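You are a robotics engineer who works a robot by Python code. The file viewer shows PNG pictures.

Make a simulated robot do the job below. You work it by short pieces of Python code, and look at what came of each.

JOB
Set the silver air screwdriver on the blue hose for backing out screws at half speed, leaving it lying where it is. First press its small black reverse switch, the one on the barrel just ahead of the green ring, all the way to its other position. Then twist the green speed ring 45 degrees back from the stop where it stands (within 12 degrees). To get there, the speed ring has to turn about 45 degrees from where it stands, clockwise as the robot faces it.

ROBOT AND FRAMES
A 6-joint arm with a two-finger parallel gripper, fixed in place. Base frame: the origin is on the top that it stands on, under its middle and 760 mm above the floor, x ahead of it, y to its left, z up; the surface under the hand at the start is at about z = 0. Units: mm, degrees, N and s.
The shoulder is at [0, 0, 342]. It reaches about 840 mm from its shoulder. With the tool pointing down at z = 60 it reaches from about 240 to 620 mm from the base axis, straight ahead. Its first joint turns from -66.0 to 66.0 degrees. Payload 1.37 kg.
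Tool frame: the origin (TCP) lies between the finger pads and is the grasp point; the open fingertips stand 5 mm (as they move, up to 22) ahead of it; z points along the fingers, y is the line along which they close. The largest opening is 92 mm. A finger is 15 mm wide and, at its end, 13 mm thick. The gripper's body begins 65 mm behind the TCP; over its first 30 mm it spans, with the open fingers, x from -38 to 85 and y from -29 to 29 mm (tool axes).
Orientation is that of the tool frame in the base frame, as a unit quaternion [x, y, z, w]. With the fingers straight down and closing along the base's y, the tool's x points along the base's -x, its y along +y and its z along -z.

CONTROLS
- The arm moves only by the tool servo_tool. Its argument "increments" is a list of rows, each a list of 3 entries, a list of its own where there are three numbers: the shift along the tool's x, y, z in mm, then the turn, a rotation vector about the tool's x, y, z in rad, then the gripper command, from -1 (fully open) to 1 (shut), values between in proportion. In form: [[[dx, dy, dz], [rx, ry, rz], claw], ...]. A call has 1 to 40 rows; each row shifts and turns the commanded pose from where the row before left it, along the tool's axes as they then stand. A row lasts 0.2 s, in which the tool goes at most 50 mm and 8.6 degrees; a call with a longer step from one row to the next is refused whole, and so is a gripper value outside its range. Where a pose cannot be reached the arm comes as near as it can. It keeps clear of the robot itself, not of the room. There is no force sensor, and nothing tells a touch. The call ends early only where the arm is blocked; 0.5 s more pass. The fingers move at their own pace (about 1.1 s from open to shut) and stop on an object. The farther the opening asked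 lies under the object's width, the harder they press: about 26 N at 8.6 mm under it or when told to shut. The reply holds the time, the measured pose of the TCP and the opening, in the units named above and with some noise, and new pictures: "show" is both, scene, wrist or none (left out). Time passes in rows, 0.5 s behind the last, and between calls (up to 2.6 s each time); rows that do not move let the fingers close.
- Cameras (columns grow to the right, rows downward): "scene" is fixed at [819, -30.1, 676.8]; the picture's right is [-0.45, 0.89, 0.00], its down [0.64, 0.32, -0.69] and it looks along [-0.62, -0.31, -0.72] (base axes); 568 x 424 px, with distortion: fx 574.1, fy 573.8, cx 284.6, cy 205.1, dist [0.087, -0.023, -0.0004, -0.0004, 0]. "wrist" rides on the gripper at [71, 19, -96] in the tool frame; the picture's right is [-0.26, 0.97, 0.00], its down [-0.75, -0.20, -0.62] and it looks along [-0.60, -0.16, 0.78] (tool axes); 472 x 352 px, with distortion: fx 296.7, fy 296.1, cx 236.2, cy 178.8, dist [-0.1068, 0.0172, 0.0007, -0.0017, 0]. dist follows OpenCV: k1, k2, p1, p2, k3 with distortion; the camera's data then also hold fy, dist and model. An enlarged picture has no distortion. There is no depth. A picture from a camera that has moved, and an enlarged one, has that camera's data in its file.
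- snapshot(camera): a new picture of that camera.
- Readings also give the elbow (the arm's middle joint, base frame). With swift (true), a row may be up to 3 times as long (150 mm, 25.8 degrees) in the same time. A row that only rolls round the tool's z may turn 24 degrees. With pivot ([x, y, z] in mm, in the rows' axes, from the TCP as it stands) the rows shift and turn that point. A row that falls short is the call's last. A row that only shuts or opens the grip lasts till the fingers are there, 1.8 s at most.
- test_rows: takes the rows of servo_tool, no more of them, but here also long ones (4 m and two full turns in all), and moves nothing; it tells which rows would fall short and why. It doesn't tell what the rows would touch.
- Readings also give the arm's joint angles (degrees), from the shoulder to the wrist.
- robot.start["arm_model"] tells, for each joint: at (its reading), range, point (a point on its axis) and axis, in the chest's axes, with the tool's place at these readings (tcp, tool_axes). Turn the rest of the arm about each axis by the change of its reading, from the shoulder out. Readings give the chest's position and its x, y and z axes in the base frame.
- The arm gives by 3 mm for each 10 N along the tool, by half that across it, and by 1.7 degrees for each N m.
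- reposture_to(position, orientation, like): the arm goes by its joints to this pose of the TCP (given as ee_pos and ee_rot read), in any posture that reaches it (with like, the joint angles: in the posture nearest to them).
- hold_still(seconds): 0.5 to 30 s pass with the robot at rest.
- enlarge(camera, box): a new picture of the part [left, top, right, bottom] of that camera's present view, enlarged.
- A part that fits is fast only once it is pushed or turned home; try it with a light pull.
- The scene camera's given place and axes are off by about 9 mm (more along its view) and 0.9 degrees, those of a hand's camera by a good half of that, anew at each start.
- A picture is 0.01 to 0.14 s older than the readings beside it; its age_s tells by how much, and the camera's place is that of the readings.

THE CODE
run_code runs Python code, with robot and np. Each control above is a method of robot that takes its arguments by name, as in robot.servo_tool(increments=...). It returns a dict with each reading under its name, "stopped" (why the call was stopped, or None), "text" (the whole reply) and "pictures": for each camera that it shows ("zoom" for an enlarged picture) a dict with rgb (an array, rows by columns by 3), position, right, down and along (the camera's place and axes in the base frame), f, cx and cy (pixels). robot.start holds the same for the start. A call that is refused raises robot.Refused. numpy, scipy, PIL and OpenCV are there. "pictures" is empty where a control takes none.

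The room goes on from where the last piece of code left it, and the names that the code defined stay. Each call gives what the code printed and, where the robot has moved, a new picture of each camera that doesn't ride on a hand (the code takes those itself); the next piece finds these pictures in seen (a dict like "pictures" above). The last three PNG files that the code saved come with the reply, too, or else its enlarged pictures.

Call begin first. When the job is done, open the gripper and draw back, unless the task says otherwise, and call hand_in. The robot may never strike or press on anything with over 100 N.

Request:
begin()

```text
The code runs in /workdir/runs/start0.
time_s: 0.0
ee_pos: [358.0, -299.1, 314.7]
ee_rot: [0.001, 1.0, 0.0, 0.001]
grip_width: 92.1
joint angles: [39.8, 31.0, 0.0, 91.3, 0.0, 57.7, -39.9]
elbow: [163.6, -136.3, 634.8]
chest position: [0.9, -1.0, 342.4]
chest axes: [[1.0, 0.0, 0.0], [0.0, 1.0, 0.0], [0.0, 0.0, 1.0]]
at 0 s; pictures: scene
```

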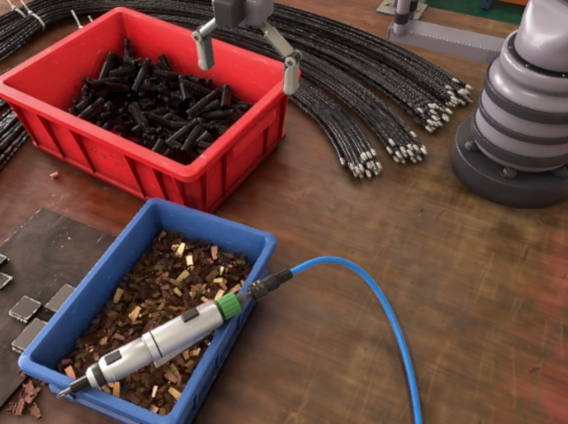

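```python
import json
from PIL import Image
print({k:v for k,v in robot.start.items() if k!='pictures'})
for k,v in robot.start['pictures'].items():
    print(k,{a:b for a,b in v.items() if a!='rgb'})
r=robot.enlarge(camera='scene',box=[40,240,320,420])
z=r['pictures']['zoom'];print(z['rgb'].shape,{a:b for a,b in z.items() if a!='rgb'})
Image.fromarray(z['rgb']).save('a.png')
r=robot.enlarge(camera='scene',box=[170,265,290,355])
z=r['pictures']['zoom'];print(z['rgb'].shape,{a:b for a,b in z.items() if a!='rgb'})
Image.fromarray(z['rgb']).save('b.png')
r=robot.snapshot(camera='wrist')
z=r['pictures']['wrist'];print(z['rgb'].shape,{a:b for a,b in z.items() if a!='rgb'})
Image.fromarray(z['rgb']).save('c.png')
```

```text
{'stopped': None, 'text': 'time_s: 0.0\nee_pos: [358.0, -299.1, 314.7]\nee_rot: [0.001, 1.0, 0.0, 0.001]\ngrip_width: 92.1\njoint angles: [39.8, 31.0, 0.0, 91.3, 0.0, 57.7, -39.9]\nelbow: [163.6, -136.3, 634.8]\nchest position: [0.9, -1.0, 342.4]\nchest axes: [[1.0, 0.0, 0.0], [0.0, 1.0, 0.0], [0.0, 0.0, 1.0]]', 'time_s': 0.0, 'ee_pos': [358.0, -299.1, 314.7], 'ee_rot': [0.001, 1.0, 0.0, 0.001], 'grip_width': 92.1, 'joint angles': [39.8, 31.0, 0.0, 91.3, 0.0, 57.7, -39.9], 'elbow': [163.6, -136.3, 634.8], 'chest position': [0.9, -1.0, 342.4], 'chest axes': [[1.0, 0.0, 0.0], [0.0, 1.0, 0.0], [0.0, 0.0, 1.0]], 'arm_model': {'at': [39.8, 30.99, 0.0, 91.27, 0.03, 57.68, -39.86], 'range': [[-64.0, 64.0], [-84.0, 118.0], [0.0, 0.0], [2.0, 147.0], [-164.0, 164.0], [-115.0, 115.0], [-172.0, 172.0]], 'point': [[0.0, 0.0, -122.0], [0.0, 0.0, 0.0], [42.5, -35.4, 92.2], [161.9, -134.9, 291.6], [232.9, -194.0, 269.2], [357.3, -297.7, 167.0], [357.4, -297.7, 99.0]], 'axis': [[0.0, 0.0, -1.0], [0.6401, 0.7683, 0.0], [0.0, 0.0, 0.0], [0.6401, 0.7683, 0.0], [0.6496, -0.5413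, -0.5338], [0.6403, 0.7681, 0.0004], [0.001, -0.0003, -1.0]], 'slides': [False, False, False, False, False, False, False], 'tcp': [357.5, -297.7, -27.0], 'tool_axes': [[-1.0, -0.0008, -0.001], [-0.0008, 1.0, -0.0003], [0.001, -0.0003, -1.0]]}}
scene {'position': array([819. , -30.1, 676.8]), 'right': array([-0.448,  0.894,  0.   ]), 'down': array([ 0.6435,  0.3225, -0.6942]), 'along': array([-0.6206, -0.311 , -0.7198]), 'f': 574.1, 'cx': 284.6, 'cy': 205.1, 'fy': 573.8, 'dist': array([ 0.087 , -0.023 , -0.0004, -0.0004,  0.    ]), 'model': 'radial', 'age_s': 0.043}
wrist {'position': array([ 286.9, -279.6,  410.4]), 'right': array([ 2.616e-01,  9.652e-01, -2.000e-04]), 'down': array([ 0.7523, -0.2038,  0.6265]), 'along': array([ 0.6047, -0.1641, -0.7794]), 'f': 296.7, 'cx': 236.2, 'cy': 178.8, 'fy': 296.1, 'dist': array([-0.1068,  0.0172,  0.0007, -0.0017,  0.    ]), 'model': 'radial', 'age_s': 0.043}
(421, 568, 3) {'position': array([819. , -30.1, 676.8]), 'right': array([-0.448,  0.894,  0.   ]), 'down': array([ 0.6435,  0.3225, -0.6942]), 'along': array([-0.6206, -0.311 , -0.7198]), 'f': 1180.4, 'cx': 495.1, 'cy': -25.7, 'age_s': 0.043}
(421, 568, 3) {'position': array([819. , -30.1, 676.8]), 'right': array([-0.448,  0.894,  0.   ]), 'down': array([ 0.6435,  0.3225, -0.6942]), 'along': array([-0.6206, -0.311 , -0.7198]), 'f': 2702.5, 'cx': 539.7, 'cy': -281.1, 'age_s': 0.043}
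(352, 472, 3) {'position': array([ 286.9, -279.6,  410.4]), 'right': array([ 2.616e-01,  9.652e-01, -2.000e-04]), 'down': array([ 0.7523, -0.2038,  0.6265]), 'along': array([ 0.6047, -0.1641, -0.7794]), 'f': 296.7, 'cx': 236.2, 'cy': 178.8, 'fy': 296.1, 'dist': array([-0.1068,  0.0172,  0.0007, -0.0017,  0.    ]), 'model': 'radial', 'age_s': 0.043}
at 0 s; pictures: a.png, b.png, c.png
```

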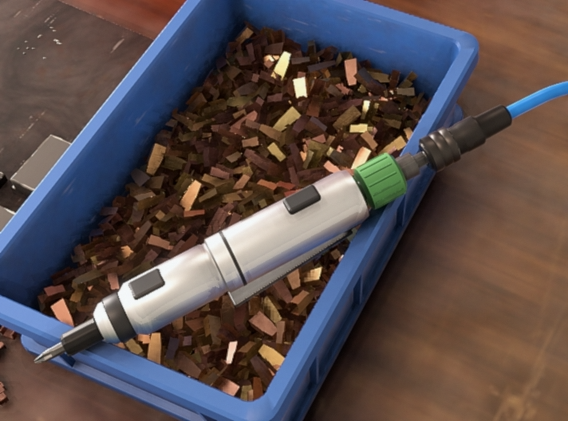

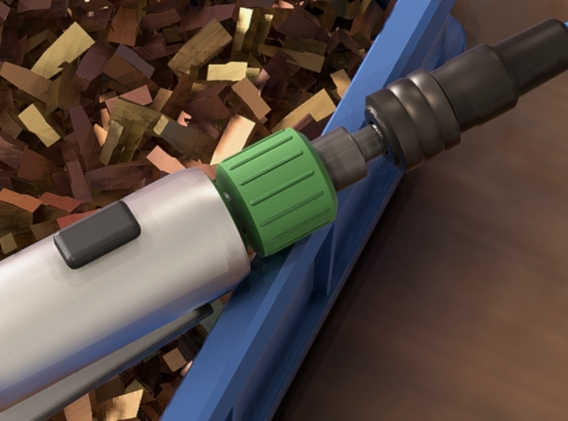

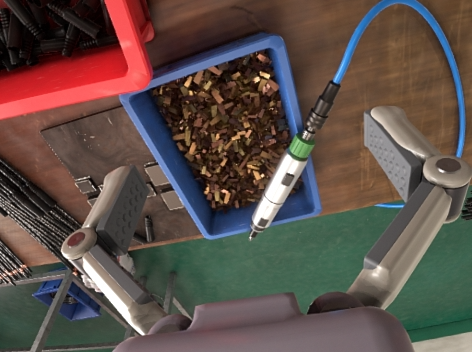

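```python
import cv2
from scipy.spatial.transform import Rotation as Rot
np.set_printoptions(precision=3,suppress=True,linewidth=150)
def ray(c,u,v):
    K=np.array([[c['f'],0,c['cx']],[0,c.get('fy',c['f']),c['cy']],[0,0,1.]])
    d=c.get('dist',np.zeros(5))
    p=cv2.undistortPoints(np.array([[[u,v]]],float),K,np.array(d,float))[0,0]
    w=p[0]*np.array(c['right'])+p[1]*np.array(c['down'])+np.array(c['along'])
    return np.array(c['position'],float),w/np.linalg.norm(w)
def proj(c,P):
    P=np.atleast_2d(np.array(P,float))-np.array(c['position'])
    Q=np.stack([P@np.array(c['right']),P@np.array(c['down']),P@np.array(c['along'])],1)
    K=np.array([[c['f'],0,c['cx']],[0,c.get('fy',c['f']),c['cy']],[0,0,1.]])
    d=c.get('dist',np.zeros(5))
    return cv2.projectPoints(Q,np.zeros(3),np.zeros(3),K,np.array(d,float))[0][:,0]
def tri(obs):
    A=np.zeros((3,3));b=np.zeros(3);rs=[]
    for c,u,v in obs:
        o,w=ray(c,u,v);M=np.eye(3)-np.outer(w,w);A+=M;b+=M@o;rs.append((o,M))
    p=np.linalg.solve(A,b)
    return p,[round(float(np.linalg.norm(M@(p-o))),2) for o,M in rs]
def onz(c,u,v,z):
    o,w=ray(c,u,v);return o+w*(z-o[2])/w[2]
S0=robot.start['pictures']['scene'];W0=z
for n,a,b in [('tip',(57,397),(250,240)),('ring',(229,306),(300,148)),('sw',(190,314),(288,179)),('blk2',(111,356),(263,221)),('hose',(293,271),(335,83)),('bincorner',(275,236),(281,37)),('bin2',(153,199),(121,97))]:
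    print(n,*tri([(S0,*a),(W0,*b)]))
r=robot.enlarge(camera='wrist',box=[220,90,380,250])
Image.fromarray(r['pictures']['zoom']['rgb']).save('a.png')
```

```text
tip [ 672.472 -365.08    90.412] [6.15, 6.15]
ring [ 500.944 -258.875  102.529] [3.82, 3.82]
sw [ 536.978 -284.213  115.805] [7.16, 7.16]
blk2 [ 615.765 -333.756  107.252] [8.14, 8.14]
hose [ 424.249 -211.874  109.037] [3.96, 3.96]
bincorner [ 370.183 -261.027   93.294] [7.51, 7.51]
bin2 [ 385.916 -451.392   87.782] [6.0, 6.0]
at 0 s; pictures: a.png
```

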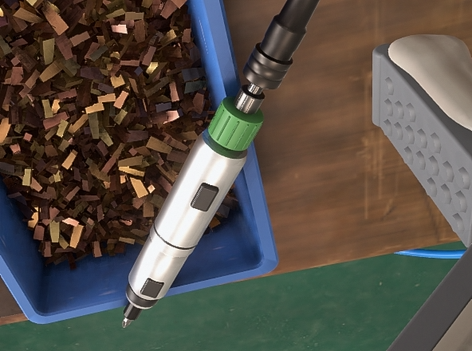

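```python
st={'p':np.array(robot.start['ee_pos']),'R':Rot.from_quat(robot.start['ee_rot']),'g':-1.0}
last={'r':robot.start}
def plan(p,R,g=None,step=30,ang=7,p0=None,R0=None,nmin=1):
    p0=st['p'] if p0 is None else p0;R0=st['R'] if R0 is None else R0
    g=st['g'] if g is None else g
    p=np.array(p,float)
    rv=(R0.inv()*R).as_rotvec()
    n=int(max(nmin,np.ceil(np.linalg.norm(p-p0)/step),np.ceil(np.degrees(np.linalg.norm(rv))/ang)))
    rows=[]
    for i in range(n):
        Ri=R0*Rot.from_rotvec(rv*i/n)
        rows.append([Ri.inv().apply((p-p0)/n).tolist(),(rv/n).tolist(),float(g)])
    return rows
def rep(r):
    R=Rot.from_quat(r['ee_rot'])
    print('t',r['time_s'],'pos',r['ee_pos'],'err',np.array(r['ee_pos'])-st['p'],'rerr',np.degrees((R*st['R'].inv()).as_rotvec()),'w',r['grip_width'],'j',r['joint angles'],'stop',r['stopped'])
def go(p,R=None,g=None,step=30,ang=7,show='none',nmin=1):
    R=st['R'] if R is None else R
    rows=plan(p,R,g,step,ang,nmin=nmin)
    for i in range(0,len(rows),40):
        r=robot.servo_tool(increments=rows[i:i+40],show=show)
        if r['stopped']: break
    st['p']=np.array(p,float);st['R']=R
    if g is not None: st['g']=g
    last['r']=r;rep(r)
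    if r['stopped']:
        print(r['text']); raise RuntimeError('stopped')
    return r
def down(yaw):
    return Rot.from_euler('z',yaw,degrees=True)*Rot.from_quat([0,1,0,0])
views=[]
def snap(name=None,box=None):
    r=robot.snapshot(camera='wrist') if box is None else robot.enlarge(camera='wrist',box=box)
    c=dict(r['pictures']['wrist' if box is None else 'zoom'])
    c['ee_pos']=np.array(r['ee_pos']);c['ee_R']=Rot.from_quat(r['ee_rot']);c['w']=r['grip_width']
    views.append(c)
    if name: Image.fromarray(c['rgb']).save(name)
    print('view',len(views)-1)
    return c
def szoom(name,box):
    r=robot.enlarge(camera='scene',box=box);c=r['pictures']['zoom']
    Image.fromarray(c['rgb']).save(name);return c
print(robot.test_rows(increments=plan([480,-245,190],down(-31)))['text'])
go([480,-245,260],down(-31))
snap('a.png')
go([480,-245,180],down(-31))
snap('b.png')
```

```text
every row is in reach
t 1.5 pos [478.8, -242.2, 258.5] err [-1.2  2.8 -1.5] rerr [ 0.141  0.08  -0.073] w 92.1 j [26.8, 46.0, 0.0, 74.4, 0.0, 59.7, 4.1] stop None
Traceback (most recent call last):
  File "code3", line 46, in <module>
    snap('a.png')
    ~~~~^^^^^^^^^
  File "code3", line 36, in snap
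    c['ee_pos']=np.array(r['ee_pos']);c['ee_R']=Rot.from_quat(r['ee_rot']);c['w']=r['grip_width']
                         ~^^^^^^^^^^
KeyError: 'ee_pos'
at 2 s; pictures: scene
```

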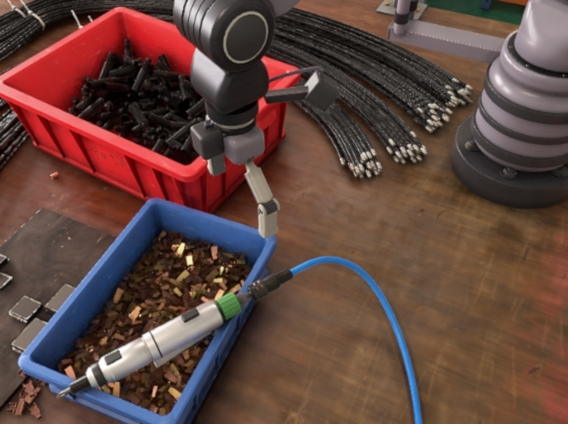

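```python
def snap(name=None,box=None):
    r=robot.snapshot(camera='wrist') if box is None else robot.enlarge(camera='wrist',box=box)
    c=dict(r['pictures']['wrist' if box is None else 'zoom'])
    q=last['r']
    c['ee_pos']=np.array(q['ee_pos']);c['ee_R']=Rot.from_quat(q['ee_rot']);c['w']=q['grip_width'];c['cmd']=(st['p'].copy(),st['R'])
    views.append(c)
    if name: Image.fromarray(c['rgb']).save(name)
    print('view',len(views)-1,c['position'])
    return c
def hold(s=0.5):
    r=robot.hold_still(seconds=s);last['r']=r;rep(r);return r
hold()
snap('a.png')
go([480,-245,180],down(-31))
hold()
snap('b.png')
```

```text
t 2.0 pos [478.4, -242.5, 258.6] err [-1.6  2.5 -1.4] rerr [0.141 0.08  0.148] w 92.1 j [26.9, 45.9, 0.0, 74.6, 0.1, 59.6, 3.9] stop None
view 0 [ 426.7 -190.1  354.8]
t 3.1 pos [478.9, -243.4, 178.6] err [-1.1  1.6 -1.4] rerr [0.141 0.08  0.259] w 92.1 j [27.0, 52.9, 0.0, 77.7, 0.1, 49.4, 3.8] stop None
t 3.6 pos [478.8, -243.5, 178.4] err [-1.2  1.5 -1.6] rerr [0.141 0.08  0.259] w 92.1 j [27.0, 52.9, 0.0, 77.8, 0.1, 49.4, 3.8] stop None
view 1 [ 427.9 -191.6  275. ]
at 4 s; pictures: scene, a.png, b.png
```

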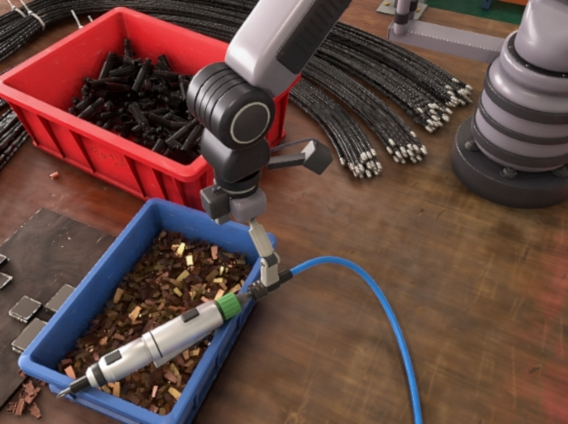

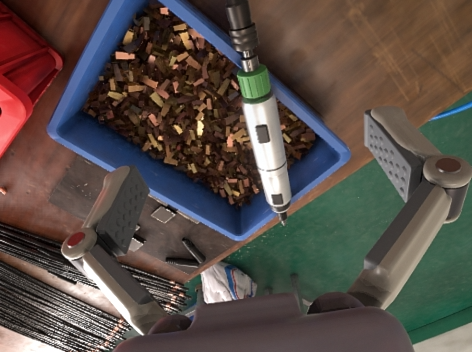

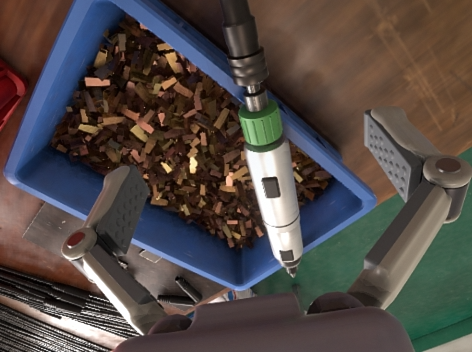

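```python
snap('a.png',[205,90,325,210])
go([520,-280,175],down(-31+85))
hold()
c=snap('b.png')
u,v=proj(c,[525,-275,112])[0];print(u,v)
snap('c.png',[u-60,v-45,u+60,v+45])
```

```text
view 2 [ 427.9 -191.6  275. ]
t 6.5 pos [519.2, -277.5, 176.0] err [-0.8  2.5  1. ] rerr [-0.002  0.256  0.258] w 92.1 j [28.1, 61.9, 0.0, 58.1, -0.2, 60.2, -82.2] stop None
t 7.0 pos [519.1, -277.5, 175.7] err [-0.9  2.5  0.7] rerr [-0.104  0.204  0.103] w 92.1 j [28.1, 61.9, 0.0, 58.2, -0.2, 60.1, -82.0] stop None
view 3 [ 462.2 -324.6  270. ]
234.63075107804974 118.09341867131552
view 4 [ 462.2 -324.6  270. ]
at 7 s; pictures: scene, a.png, b.png, c.png
```

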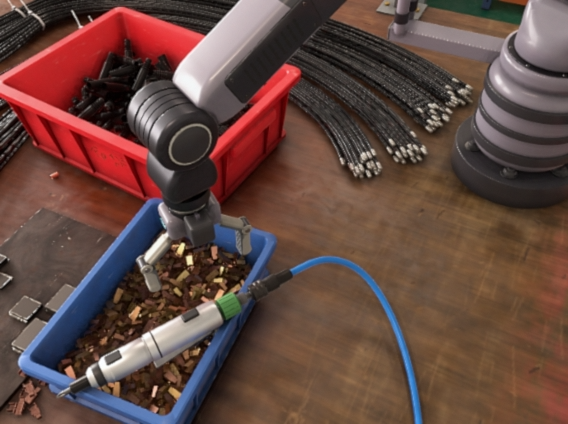

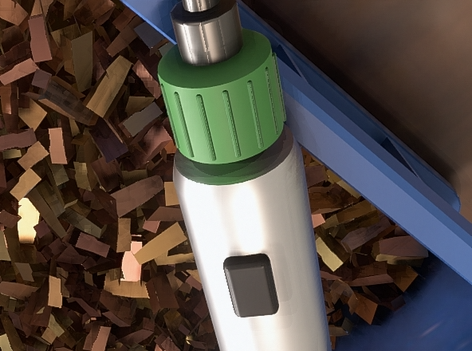

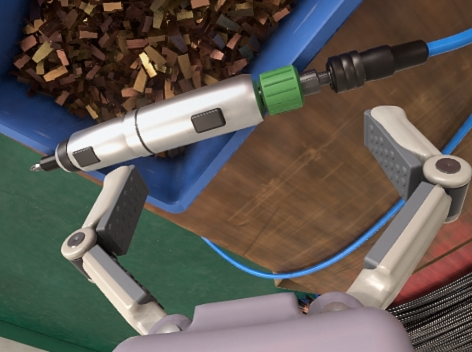

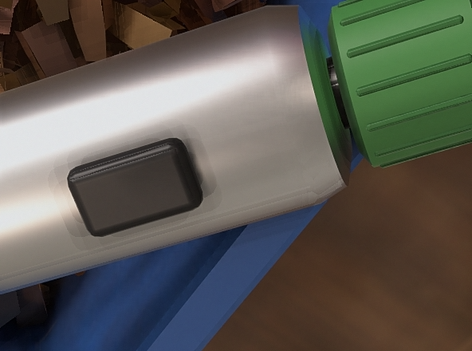

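```python
go([520,-270,178],down(-31-85))
hold()
c=snap('a.png')
u,v=proj(c,[525,-275,112])[0];print(u,v)
snap('b.png',[u-60,v-45,u+60,v+45])
```

```text
t 12.3 pos [520.3, -268.6, 177.3] err [ 0.3  1.4 -0.7] rerr [ 0.036  0.158 -0.086] w 92.1 j [27.4, 60.9, 0.0, 59.9, 0.0, 59.3, 88.7] stop None
t 12.8 pos [520.3, -268.6, 177.4] err [ 0.3  1.4 -0.6] rerr [0.036 0.158 0.169] w 92.1 j [27.4, 60.9, 0.0, 59.9, 0.0, 59.3, 88.5] stop None
view 5 [ 568.6 -214.6  273.2]
248.91864465827547 105.4745836838176
view 6 [ 568.6 -214.6  273.2]
at 13 s; pictures: scene, a.png, b.png
```

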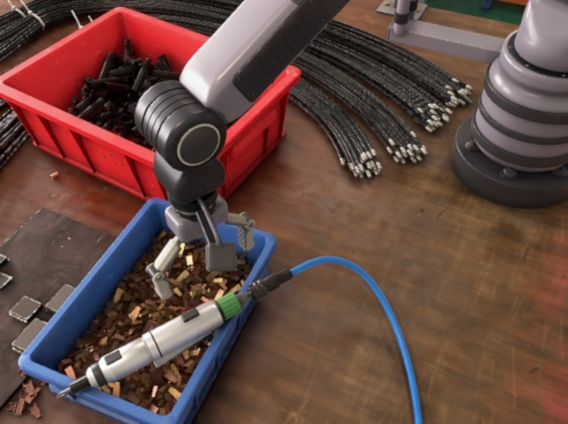

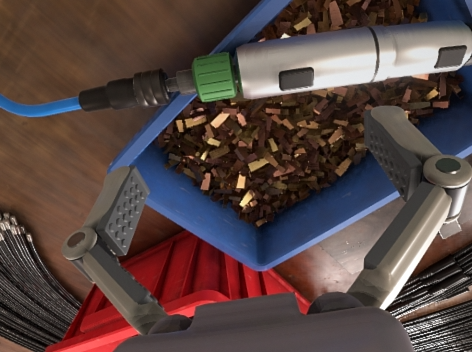

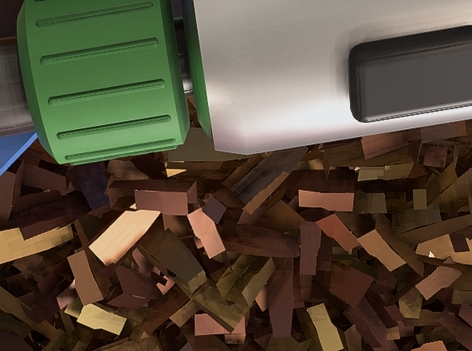

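```python
V=views
print(tri([(V[0],263,134),(V[1],271,187.5),(V[3],208,122),(V[5],296,80),(W0,288,179)]))
print(tri([(V[1],271,187.5),(V[3],208,122),(V[5],296,80)]))
print(tri([(V[0],278,199),(V[1],288,255),(V[3],86,157),(V[5],451,57)]))
print(tri([(V[0],284,225),(V[1],294,277),(V[3],31,169)]))
for i in (0,1,3,5):
    c=V[i]
    print(c['ee_R'].inv().apply(c['position']-c['ee_pos']),c['ee_R'].inv().apply(c['right']),c['ee_R'].inv().apply(c['down']),c['ee_R'].inv().apply(c['along']))
snap('b.png',[255,50,335,110])
```

```text
(array([ 550.426, -281.027,   95.542]), [1.76, 2.08, 5.22, 6.26, 3.45])
(array([ 550.668, -283.026,   95.11 ]), [2.75, 5.61, 4.67])
(array([ 638.036, -336.174,   85.251]), [3.24, 3.03, 4.34, 5.44])
(array([ 698.128, -372.267,   65.83 ]), [2.07, 3.89, 2.51])
[ 71.492  18.606 -95.999] [-0.265  0.964 -0.002] [-0.751 -0.207 -0.627] [-0.605 -0.164  0.779]
[ 70.514  18.724 -96.401] [-0.265  0.964 -0.   ] [-0.753 -0.207 -0.624] [-0.602 -0.165  0.781]
[ 71.852  18.649 -94.011] [-0.264  0.965 -0.   ] [-0.753 -0.206 -0.626] [-0.604 -0.165  0.78 ]
[ 69.589  19.681 -95.899] [-0.263  0.965  0.002] [-0.754 -0.204 -0.625] [-0.602 -0.165  0.781]
view 7 [ 568.6 -214.6  273.2]
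at 13 s; pictures: b.png
```

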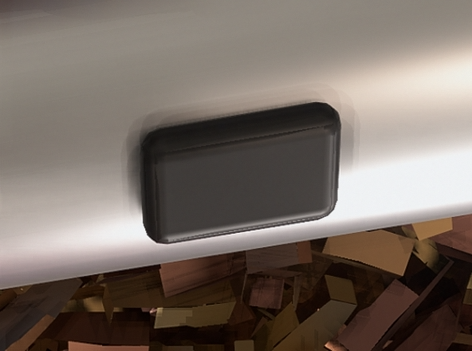

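```python
a=np.array([np.cos(np.radians(-31.5)),np.sin(np.radians(-31.5)),0]);n=np.array([-a[1],a[0],0]);ez=np.array([0,0,1.])
sw=np.array([548,-282,100.])
def look(yaw,tilt,dist,target=sw,roll=0):
    R=down(yaw)*Rot.from_euler('y',-tilt,degrees=True)*Rot.from_euler('x',roll,degrees=True)
    al=R.apply([-0.603,-0.165,0.78])
    cam=target-al*dist
    return cam-R.apply([71,19,-96]),R
for args in [(-116,30,220),(-116,40,220),(-116,15,210),(-31,20,210),(54,25,210)]:
    p,R=look(*args);print(args,p,R.apply([0,0,1]),robot.test_rows(increments=plan(p,R)[:40])['text'])
```

```text
(-116, 30, 220) [ 603.528 -207.615  134.642] [-0.219 -0.449 -0.866] would fall short: row 5 (row 5: the arm is stretched; short by 16.0 mm and 4.0 degrees; no clear posture reaches the last pose from here; it does with the tool turned by [11.0, -26.0, 11.0] degrees about the base axes)
(-116, 40, 220) [ 605.558 -203.453  118.279] [-0.282 -0.578 -0.766] would fall short: row 5, 6 (row 5: the arm is stretched; short by 8.0 mm and 3.0 degrees; no clear posture reaches the last pose from here; it does with the tool turned by [12.0, -24.0, 14.0] degrees about the base axes)
(-116, 15, 210) [ 593.314 -224.792  151.092] [-0.113 -0.233 -0.966] every row is in reach
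(-31, 20, 210) [ 491.375 -229.718  144.685] [ 0.293 -0.176 -0.94 ] every row is in reach
(54, 25, 210) [ 488.862 -336.771  137.937] [ 0.248  0.342 -0.906] every row is in reach
at 13 s; pictures: scene
```

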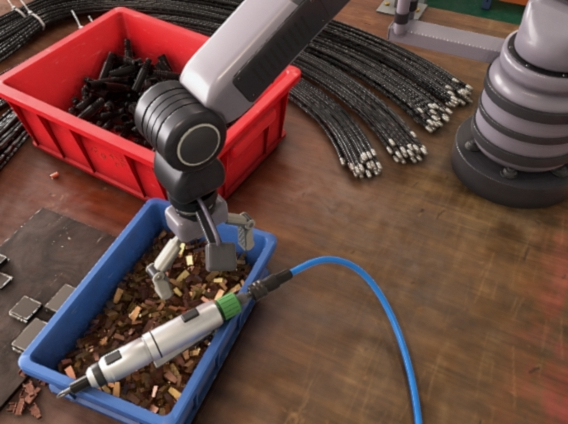

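```python
def capture(name=None,t=None,half=45):
    hold()
    c=snap()
    u,v=proj(c,sw if t is None else t)[0]
    return c,snap(name,[max(0,u-half),max(0,v-half*.746),min(472,u+half),min(352,v+half*.746)])
cal=[0,1,3,5]
for args,nm in [((-116,15,210),None),((-95,33,250),'a.png'),((-65,15,230),None),((-31,25,235),'b.png')]:
    p,R=look(*args);t=robot.test_rows(increments=plan(p,R)[:40])['text'];print(args,p,t)
    if t.startswith('every'):
        go(p,R);c,zz=capture(nm,half=40);cal.append(len(views)-2)
print(cal)
```

```text
(-116, 15, 210) [ 593.314 -224.792  151.092] every row is in reach
t 13.9 pos [590.4, -223.8, 151.4] err [-2.914  0.992  0.308] rerr [0.296 0.223 0.004] w 92.1 j [16.3, 79.9, 0.0, 23.4, -14.9, 79.8, 102.7] stop None
t 14.4 pos [590.5, -224.0, 151.3] err [-2.814  0.792  0.208] rerr [0.168 0.026 0.194] w 92.1 j [16.3, 79.8, 0.0, 23.7, -14.8, 79.6, 102.6] stop None
view 8 [ 650.7 -149.8  225.6]
view 9 [ 650.7 -149.8  225.6]
(-95, 33, 250) [ 580.694 -163.596  139.593] every row is in reach
t 15.6 pos [579.5, -162.9, 139.1] err [-1.194  0.696 -0.493] rerr [-0.062  0.222  0.03 ] w 92.1 j [5.5, 68.9, 0.0, 57.0, -38.9, 60.4, 111.1] stop None
t 16.1 pos [579.6, -162.9, 139.2] err [-1.094  0.696 -0.393] rerr [-0.04   0.198 -0.044] w 92.1 j [5.5, 69.0, 0.0, 56.8, -38.8, 60.6, 111.0] stop None
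view 10 [609.1 -53.6 179.6]
view 11 [609.1 -53.6 179.6]
(-65, 15, 230) [ 528.42  -195.171  163.039] every row is in reach
t 17.4 pos [527.6, -194.4, 163.4] err [-0.82   0.771  0.361] rerr [ 0.007 -0.365  0.421] w 92.1 j [16.5, 53.7, 0.0, 81.8, -19.2, 35.6, 63.0] stop None
t 17.9 pos [527.9, -194.1, 163.4] err [-0.52   1.071  0.361] rerr [-0.023 -0.229  0.243] w 92.1 j [16.4, 53.8, 0.0, 81.7, -19.3, 35.8, 63.2] stop None
view 12 [ 505.8 -101.1  236.4]
view 13 [ 505.8 -101.1  236.4]
(-31, 25, 235) [ 471.632 -213.044  149.239] every row is in reach
t 19.6 pos [471.6, -212.1, 148.8] err [-0.032  0.944 -0.439] rerr [0.111 0.04  0.012] w 92.1 j [23.1, 47.1, 0.0, 106.6, -61.2, 3.7, 68.4] stop None
t 20.1 pos [471.5, -212.2, 148.8] err [-0.132  0.844 -0.439] rerr [ 0.219  0.243 -0.217] w 92.1 j [23.1, 47.1, 0.0, 106.5, -61.0, 3.8, 68.3] stop None
view 14 [ 392.3 -143.1  205.9]
view 15 [ 392.3 -143.1  205.9]
[0, 1, 3, 5, 8, 10, 12, 14]
at 20 s; pictures: scene, a.png, b.png
```

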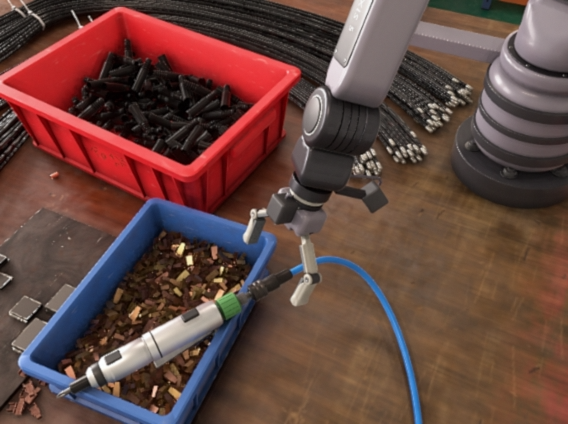

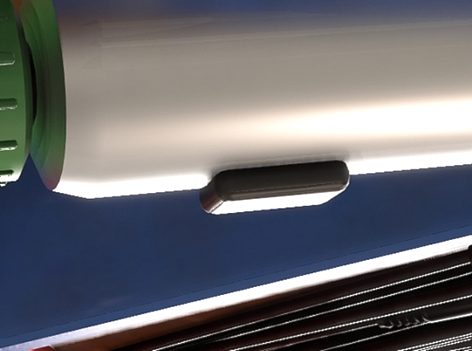

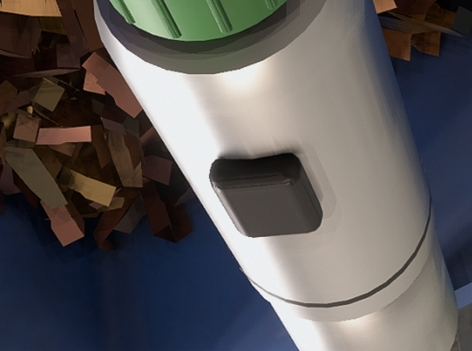

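```python
go([490,-250,185],down(-31))
for args,nm in [((10,10,215),'a.png'),((50,22,235),'b.png')]:
    p,R=look(*args);t=robot.test_rows(increments=plan(p,R)[:40])['text'];print(args,p,t)
    if t.startswith('every'):
        go(p,R);c,zz=capture(nm,half=40);cal.append(len(views)-2)
print(cal)
def mosaic(idx,cols=3):
    ims=[views[i]['rgb'] for i in idx]
    while len(ims)%cols: ims.append(np.zeros_like(ims[0]))
    return np.vstack([np.hstack(ims[i:i+cols]) for i in range(0,len(ims),cols)])
Image.fromarray(mosaic(cal[4:])).save('c.png')
```

```text
t 20.5 pos [471.6, -212.1, 148.8] err [-18.4  37.9 -36.2] rerr [-12.621 -21.309   0.361] w 92.1 j [23.1, 47.1, 0.0, 106.6, -60.7, 3.5, 67.6] stop None
(10, 10, 215) [ 476.001 -277.966  160.427] would fall short: row 4, 5, 6, 7 (row 4: joint 4 at its end (1 is at the shoulder); short by 7.0 mm and 6.0 degrees; another posture of the arm reaches the last pose)
(50, 22, 235) [ 469.691 -344.56   154.457] would fall short: row 2, 3, 4, 5, 6, 7, 8, 9, 10, 11, 12 (row 2: the arm can't take that pose from this posture; short by 7.0 mm and 6.0 degrees; another posture of the arm reaches the last pose)
[0, 1, 3, 5, 8, 10, 12, 14]
at 20 s; pictures: scene, c.png
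```

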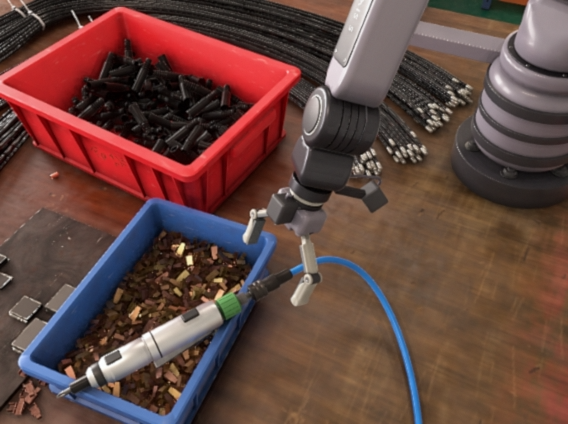

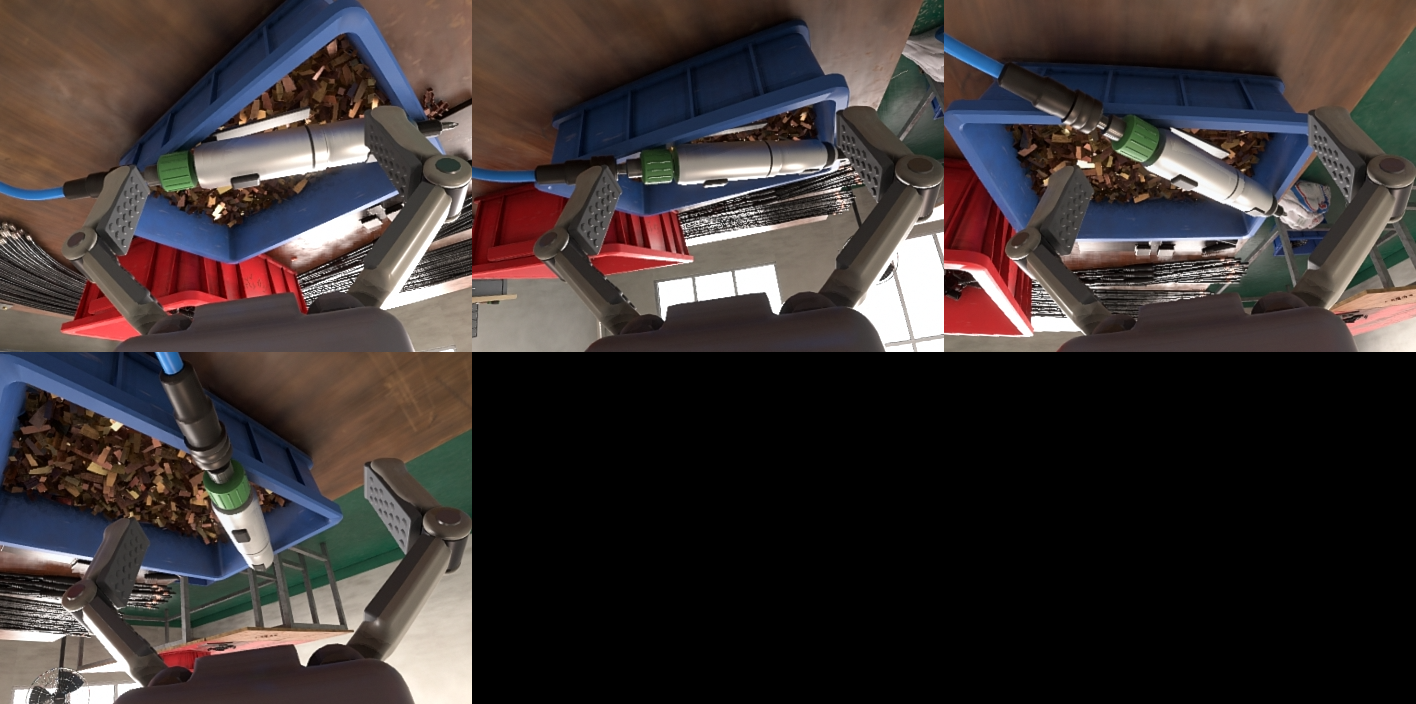

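```python
print(last['r']['text'])
r=robot.hold_still(seconds=0.5);last['r']=r
st['p']=np.array(r['ee_pos']);st['R']=Rot.from_quat(r['ee_rot'])
p,R=look(-65,15,230)
print(robot.test_rows(increments=plan(p,R,step=10,ang=3))['text'])
print(robot.test_rows(increments=plan(st['p']+[0,0,50],st['R'],step=10,ang=3))['text'])
print(robot.test_rows(increments=plan([490,-250,185],down(-31),step=5,ang=1.5))['text'])
```

```text
time_s: 20.5
ee_pos: [471.6, -212.1, 148.8]
ee_rot: [0.258, 0.942, -0.056, 0.207]
grip_width: 92.1
joint angles: [23.1, 47.1, 0.0, 106.6, -60.7, 3.5, 67.6]
elbow: [259.8, -111.8, 563.9]
out of reach, approached as far as the arm can: row 1 (row 1: the arm can't take that pose from this posture; short by 13.0 mm and 6.0 degrees)
joints allow a turn about the tool's z of: [120.0, -250.0]
chest position: [0.9, -1.0, 342.4]
chest axes: [[1.0, 0.0, 0.0], [0.0, 1.0, 0.0], [0.0, 0.0, 1.0]]
every row is in reach
every row is in reach
every row is in reach
at 21 s; pictures: scene
```

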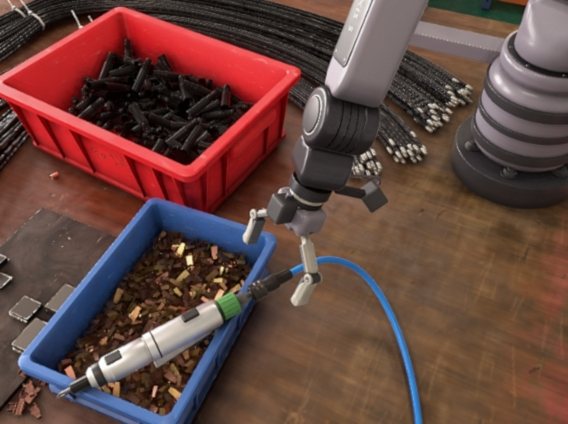

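```python
def go(p,R=None,g=None,step=30,ang=7,show='none',nmin=1):
    R=st['R'] if R is None else R
    rows=plan(p,R,g,step,ang,nmin=nmin)
    t=robot.test_rows(increments=rows[:40])['text']
    if not t.startswith('every'): raise RuntimeError(t)
    for i in range(0,len(rows),40):
        r=robot.servo_tool(increments=rows[i:i+40],show=show)
        if r['stopped'] or 'out of reach' in r['text']: break
    st['p']=np.array(p,float);st['R']=R
    if g is not None: st['g']=g
    last['r']=r;rep(r)
    if r['stopped'] or 'out of reach' in r['text']:
        st['p']=np.array(r['ee_pos']);st['R']=Rot.from_quat(r['ee_rot'])
        print(r['text']); raise RuntimeError('stopped')
    return r
go(st['p']+[0,0,40],step=8)
go([490,-250,190],down(-31),step=8,ang=2)
for args,nm in [((10,5,225),'a.png'),((60,20,240),'b.png')]:
    p,R=look(*args);t=robot.test_rows(increments=plan(p,R,ang=5)[:40])['text'];print(args,p,t)
    if t.startswith('every'):
        go(p,R,ang=5);c,zz=capture(nm,half=40);cal.append(len(views)-2)
print(cal)
```

```text
t 22.4 pos [470.5, -211.4, 190.3] err [-1.   0.8  1.5] rerr [0. 0. 0.] w 92.1 j [23.0, 41.8, 0.0, 106.5, -23.5, 7.9, 30.2] stop None
t 25.3 pos [489.6, -248.3, 189.6] err [-0.4  1.7 -0.4] rerr [ 0.031  0.11  -0.214] w 92.1 j [26.9, 53.7, 0.0, 73.4, 0.0, 53.1, 4.2] stop None
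(10, 5, 225) [ 474.579 -276.542  173.561] every row is in reach
t 27.5 pos [474.0, -276.6, 172.9] err [-0.579 -0.058 -0.661] rerr [ 0.232  0.301 -0.108] w 92.1 j [31.4, 53.4, 0.0, 78.2, 4.7, 45.0, -44.5] stop None
t 28.0 pos [474.1, -276.7, 173.0] err [-0.479 -0.158 -0.561] rerr [ 0.237  0.302 -0.222] w 92.1 j [31.4, 53.5, 0.0, 78.2, 4.7, 45.0, -44.4] stop None
view 16 [ 393.2 -272.3  262.2]
view 17 [ 393.2 -272.3  262.2]
(60, 20, 240) [ 479.927 -358.706  160.486] every row is in reach
t 30.5 pos [479.8, -356.5, 160.2] err [-0.127  2.206 -0.286] rerr [ 0.123  0.147 -0.275] w 92.1 j [42.8, 68.5, 0.0, 48.9, 21.0, 68.6, -111.3] stop None
t 31.0 pos [479.8, -356.5, 160.4] err [-0.127  2.206 -0.086] rerr [-0.008 -0.036 -0.473] w 92.1 j [42.8, 68.4, 0.0, 49.0, 21.0, 68.4, -111.2] stop None
view 18 [ 412.2 -433.4  225.9]
view 19 [ 412.2 -433.4  225.9]
[0, 1, 3, 5, 8, 10, 12, 14, 16, 18]
at 31 s; pictures: scene, a.png, b.png
```

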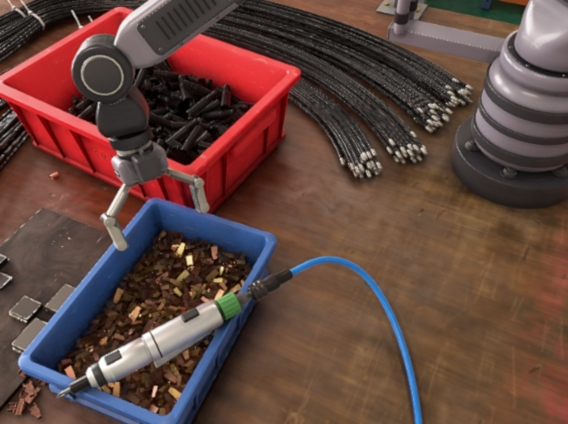

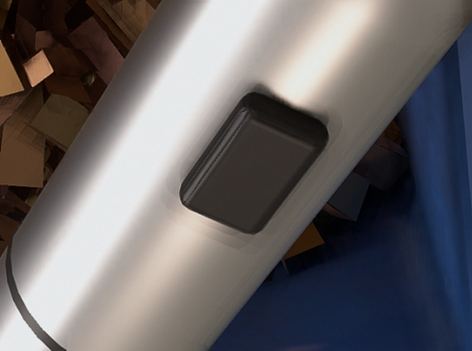

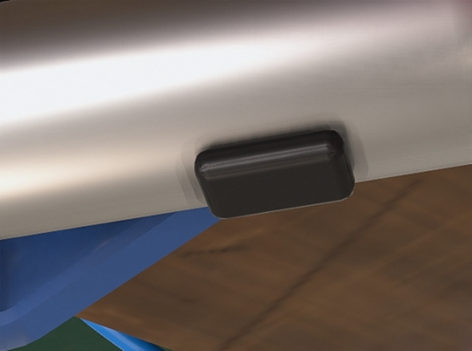

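```python
go([490,-300,200],down(30),ang=5)
go([490,-250,190],down(-31.5),ang=5)
from scipy.optimize import least_squares
sift=cv2.SIFT_create(contrastThreshold=0.02)
mask=np.full((352,472),255,np.uint8)
cv2.fillPoly(mask,[np.array([[105,160],[150,160],[155,200],[135,255],[200,295],[320,285],[395,205],[355,150],[358,100],[410,100],[472,150],[472,230],[410,310],[420,352],[95,352],[55,250]])],0)
feat={}
for i in cal:
    im=cv2.resize(cv2.cvtColor(views[i]['rgb'],cv2.COLOR_RGB2GRAY),None,fx=2,fy=2,interpolation=cv2.INTER_CUBIC)
    k,d=sift.detectAndCompute(im,cv2.resize(mask,None,fx=2,fy=2,interpolation=0))
    feat[i]=((np.array([q.pt for q in k])-0.25+0.5)/2-0.5,d)
bf=cv2.BFMatcher()
M=[]
for ii,i in enumerate(cal):
    for j in cal[ii+1:]:
        ms=[m for m,nn in bf.knnMatch(feat[i][1],feat[j][1],k=2) if m.distance<0.75*nn.distance]
        good=[]
        for m in ms:
            pa=feat[i][0][m.queryIdx];pb=feat[j][0][m.trainIdx]
            P,res=tri([(views[i],*pa),(views[j],*pb)])
            if res[0]<9 and -30<P[2]<170: good.append((pa,pb,P))
        if len(good)>=6:
            print(i,j,len(ms),len(good),np.median([g[2][2] for g in good]))
            M+= [(i,j,g[0],g[1]) for g in good]
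print(len(M))
```

```text
t 33.0 pos [489.1, -298.5, 200.9] err [-0.9  1.5  0.9] rerr [ 0.14  -0.081 -0.093] w 92.1 j [31.5, 56.9, 0.0, 64.0, 0.1, 59.2, -61.3] stop None
t 36.0 pos [490.2, -249.3, 191.2] err [0.2 0.7 1.2] rerr [ 0.252  0.048 -0.076] w 92.1 j [27.0, 53.7, 0.0, 73.1, 0.3, 53.4, 4.4] stop None
0 1 310 279 35.31299509654882
0 3 45 22 32.79784507236334
0 5 50 18 14.821706082516368
0 8 40 6 91.59744127822631
0 12 66 21 93.36401685097992
0 14 54 16 35.121320690682325
0 16 173 93 10.63847046891071
1 3 51 11 56.86453447662597
1 5 46 17 11.05639677505756
1 8 37 6 97.38546515333496
1 10 38 6 90.27581424548606
1 12 65 20 84.03485686935048
1 14 67 32 34.86057126954954
1 16 109 61 73.16796416516874
3 5 45 13 79.29941896774487
3 8 29 9 86.9501712350847
3 10 39 6 75.95122924982317
3 16 90 58 38.82590561052963
3 18 65 38 89.92343632123739
5 8 63 37 50.69876357158451
5 10 42 7 88.05207125091191
5 12 47 11 79.30622002094515
5 14 41 6 56.7117191829159
5 18 53 6 86.66991033220214
8 10 37 17 79.57833301709255
8 12 35 14 93.4964074665624
8 16 43 6 80.06602319770354
10 12 37 7 89.44514766873472
12 14 38 6 69.20249687676178
12 16 42 13 88.96622930183723
12 18 23 6 83.73928187914143
14 16 50 15 87.50231463506157
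16 18 26 14 62.499648233264935
897
at 36 s; pictures: scene
```

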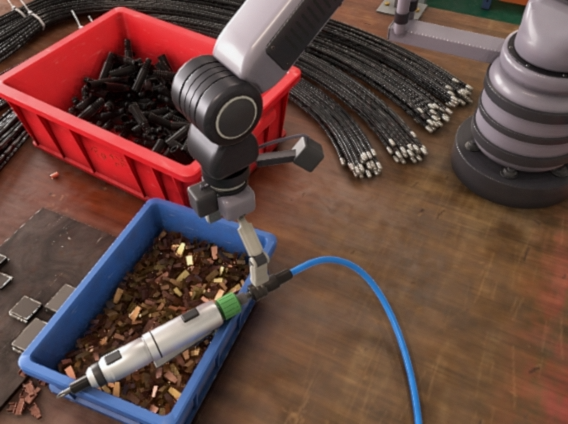

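```python
def camR(c): 
    Mx=np.stack([c['right'],c['down'],c['along']],1);return Rot.from_matrix(Mx)
def nrm(c,u,v):
    K=np.array([[c['f'],0,c['cx']],[0,c.get('fy',c['f']),c['cy']],[0,0,1.]])
    p=cv2.undistortPoints(np.array([[[u,v]]],float),K,np.array(c.get('dist',np.zeros(5)),float))[0,0]
    w=np.array([p[0],p[1],1]);return w/np.linalg.norm(w)
Rtc=Rot.from_quat(np.array([(views[i]['ee_R'].inv()*camR(views[i])).as_quat() for i in cal])).mean()
ttc=np.mean([views[i]['ee_R'].inv().apply(views[i]['position']-views[i]['ee_pos']) for i in cal],0)
print(ttc,Rtc.as_matrix().T)
swobs=[(1,2,252,289),(3,4,137,193),(5,7,243,183),(10,11,279,203),(14,15,269,208),(16,17,255,176),(18,19,277,187)]
ix={v:k for k,v in enumerate(cal)}
I=np.array([ix[m[0]] for m in M]);J=np.array([ix[m[1]] for m in M])
A_=np.array([nrm(views[m[0]],*m[2]) for m in M]);B_=np.array([nrm(views[m[1]],*m[3]) for m in M])
SI=np.array([ix[s[0]] for s in swobs]);SD=np.array([nrm(views[s[1]],s[2],s[3]) for s in swobs])
def fit(mode):
    if mode=='cam':
        Rb=Rot.concatenate([camR(views[i])*Rtc.inv() for i in cal]);pb=np.array([views[i]['position'] for i in cal])-Rb.apply(ttc)
    elif mode=='ee':
        Rb=Rot.concatenate([views[i]['ee_R'] for i in cal]);pb=np.array([views[i]['ee_pos'] for i in cal])
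    else:
        Rb=Rot.concatenate([views[i]['cmd'][1] for i in cal]);pb=np.array([views[i]['cmd'][0] for i in cal])
    N=len(cal)
    def poses(x):
        d=x[9:].reshape(N,6)
        Rt=Rot.from_rotvec(np.radians(d[:,3:]))*Rb;pt=pb+d[:,:3]
        return pt+Rt.apply(ttc+x[:3]),Rt*Rot.from_rotvec(np.radians(x[3:6]))*Rtc
    def f(x,raw=False):
        pc,Rc=poses(x)
        wa=Rc[I].apply(A_);wb=Rc[J].apply(B_);bl=pc[J]-pc[I];bl/=np.linalg.norm(bl,axis=1)[:,None]
        e=np.sum(np.cross(wa,wb)*bl,1)/np.sqrt(np.sum(np.cross(wa,bl)**2,1)+np.sum(np.cross(wb,bl)**2,1))*297/0.4
        if raw: return e
        e=np.sign(e)*np.sqrt(np.log1p(e**2))
        ws=Rc[SI].apply(SD);dv=x[6:9]-pc[SI]
        es=np.cross(ws,dv).ravel()/0.25
        d=x[9:].reshape(N,6)
        return np.r_[e,es,(d[:,:3]/0.8).ravel(),(d[:,3:]/0.15).ravel(),x[:3]/5,x[3:6]/0.6]
    x0=np.zeros(9+6*N);x0[6:9]=sw
    s=least_squares(f,x0)
    cov=np.linalg.inv(s.jac.T@s.jac)
    d=s.x[9:].reshape(N,6)
    print(mode,'cost',s.cost,'mount',s.x[:6],'sw',s.x[6:9],'sd',np.sqrt(np.diag(cov))[:9],'rms',d.std(0),'med',np.median(abs(f(s.x,True)))*.4)
    return s.x,poses(s.x)
res={m:fit(m) for m in ('cam','ee','cmd')}
print(res['cam'][0][9:].reshape(-1,6))
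print(res['ee'][0][9:].reshape(-1,6))
```

```text
[ 71.058  19.284 -95.394] [[-0.262  0.965  0.   ]
 [-0.753 -0.205 -0.625]
 [-0.603 -0.164  0.781]]
cam cost 731.2823387074258 mount [-4.94  -5.568 -2.482 -0.239 -0.34   0.577] sw [ 546.782 -283.665  112.111] sd [0.931 0.707 2.274 0.092 0.1   0.242 0.374 0.359 1.564] rms [0.404 0.425 0.556 0.024 0.072 0.098] med 0.3025450827766531
ee cost 730.7185475407325 mount [-5.906 -5.771 -0.8   -0.273 -0.362  0.492] sw [ 546.493 -282.44   112.418] sd [0.928 0.701 2.268 0.09  0.1   0.245 0.372 0.358 1.561] rms [0.504 0.376 0.406 0.043 0.052 0.096] med 0.30546645446427045
cmd cost 736.9410114339004 mount [-5.053 -6.138  0.224 -0.355 -0.336  0.438] sw [ 547.458 -284.144  110.75 ] sd [0.928 0.701 2.268 0.09  0.098 0.241 0.373 0.359 1.553] rms [0.391 0.598 0.624 0.046 0.076 0.138] med 0.3059925780779993
[[ 0.483 -0.291  0.093  0.005  0.114  0.163]
 [-0.064  0.143 -0.43  -0.048 -0.133  0.095]
 [ 0.254  0.006  0.775  0.013 -0.035 -0.005]
 [-0.16   0.594 -0.994 -0.015 -0.011  0.079]
 [ 0.721 -0.501 -0.509  0.028 -0.039 -0.188]
 [-0.611 -0.348  0.406  0.024 -0.012  0.046]
 [-0.262 -0.09   0.388 -0.008 -0.051 -0.07 ]
 [-0.558  0.171 -0.559 -0.015  0.056 -0.104]
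 [ 0.161  0.825  0.225  0.023 -0.037  0.007]
 [ 0.037 -0.51   0.604  0.028  0.106 -0.024]]
[[ 0.309 -0.156  0.016 -0.007  0.033  0.061]
 [ 0.136  0.04   0.544 -0.027 -0.084 -0.024]
 [ 0.299 -0.222 -0.284  0.046 -0.031 -0.049]
 [-0.624  0.539 -0.667  0.044 -0.025  0.132]
 [ 1.071 -0.514 -0.197  0.003  0.04  -0.234]
 [-0.759 -0.276 -0.139  0.082 -0.053  0.047]
 [-0.197  0.409 -0.061  0.005 -0.039 -0.026]
 [-0.175 -0.292 -0.29  -0.046 -0.015 -0.034]
 [ 0.25   0.653  0.312 -0.066 -0.004  0.074]
 [-0.31  -0.182  0.766  0.035  0.108  0.071]]
at 36 s; pictures: none, as the robot has not moved
```

```python
mount=res['ee'][0][:6].copy()
def fix(c,m=None):
    m=mount if m is None else m
    d=dict(c);Rc=c['ee_R']*Rot.from_rotvec(np.radians(m[3:6]))*Rtc
    d['position']=c['ee_pos']+c['ee_R'].apply(ttc+m[:3]);Mx=Rc.as_matrix()
    d['right'],d['down'],d['along']=Mx[:,0],Mx[:,1],Mx[:,2];return d
def toolcam(c,m=None):
    d=dict(c);d['ee_pos']=np.zeros(3);d['ee_R']=Rot.identity();return fix(d,m)
def grip(g):
    r=robot.servo_tool(increments=[[[0,0,0],[0,0,0],float(g)]]);st['g']=g;last['r']=r;rep(r);return r
def save2(name,cs,cols=2,sc=1):
    ims=[c['rgb'] if isinstance(c,dict) else c for c in cs]
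    while len(ims)%cols: ims.append(np.zeros_like(ims[0]))
    im=np.vstack([np.hstack(ims[i:i+cols]) for i in range(0,len(ims),cols)])
    if sc!=1: im=cv2.resize(im,None,fx=sc,fy=sc,interpolation=cv2.INTER_CUBIC)
    Image.fromarray(im).save(name)
hold()
fL=snap(None,[80,155,200,245]);fR=snap(None,[335,100,455,190])
save2('a.png',[fL,fR],sc=1.5)
grip(0.3);hold()
fH=snap(None,[160,100,320,220]);save2('b.png',[fH],cols=1,sc=2)
grip(1);hold()
fC=snap(None,[180,110,300,200]);save2('c.png',[fC],cols=1,sc=2)
```

```text
t 36.5 pos [490.3, -249.4, 191.4] err [0.3 0.6 1.4] rerr [0.252 0.048 0.034] w 92.1 j [27.0, 53.7, 0.0, 73.1, 0.3, 53.4, 4.3] stop None
view 20 [ 440.9 -195.6  285.8]
view 21 [ 440.9 -195.6  285.8]
t 37.7 pos [490.2, -249.5, 191.3] err [0.2 0.5 1.3] rerr [ 0.362  0.017 -0.186] w 32.2 j [27.0, 53.7, 0.0, 73.1, 0.3, 53.4, 4.7] stop None
t 38.2 pos [490.2, -249.5, 191.3] err [0.2 0.5 1.3] rerr [ 0.362  0.017 -0.186] w 32.2 j [27.0, 53.7, 0.0, 73.1, 0.3, 53.4, 4.7] stop None
view 22 [ 441.6 -195.7  286.7]
t 39.0 pos [490.2, -249.5, 191.3] err [0.2 0.5 1.3] rerr [ 0.362  0.017 -0.186] w 0.1 j [27.0, 53.7, 0.0, 73.1, 0.3, 53.4, 4.7] stop None
t 39.5 pos [490.2, -249.5, 191.3] err [0.2 0.5 1.3] rerr [ 0.362  0.017 -0.186] w 0.1 j [27.0, 53.7, 0.0, 73.1, 0.3, 53.4, 4.7] stop None
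view 23 [ 441.6 -195.7  286.7]
at 40 s; pictures: scene, a.png, b.png, c.png
```

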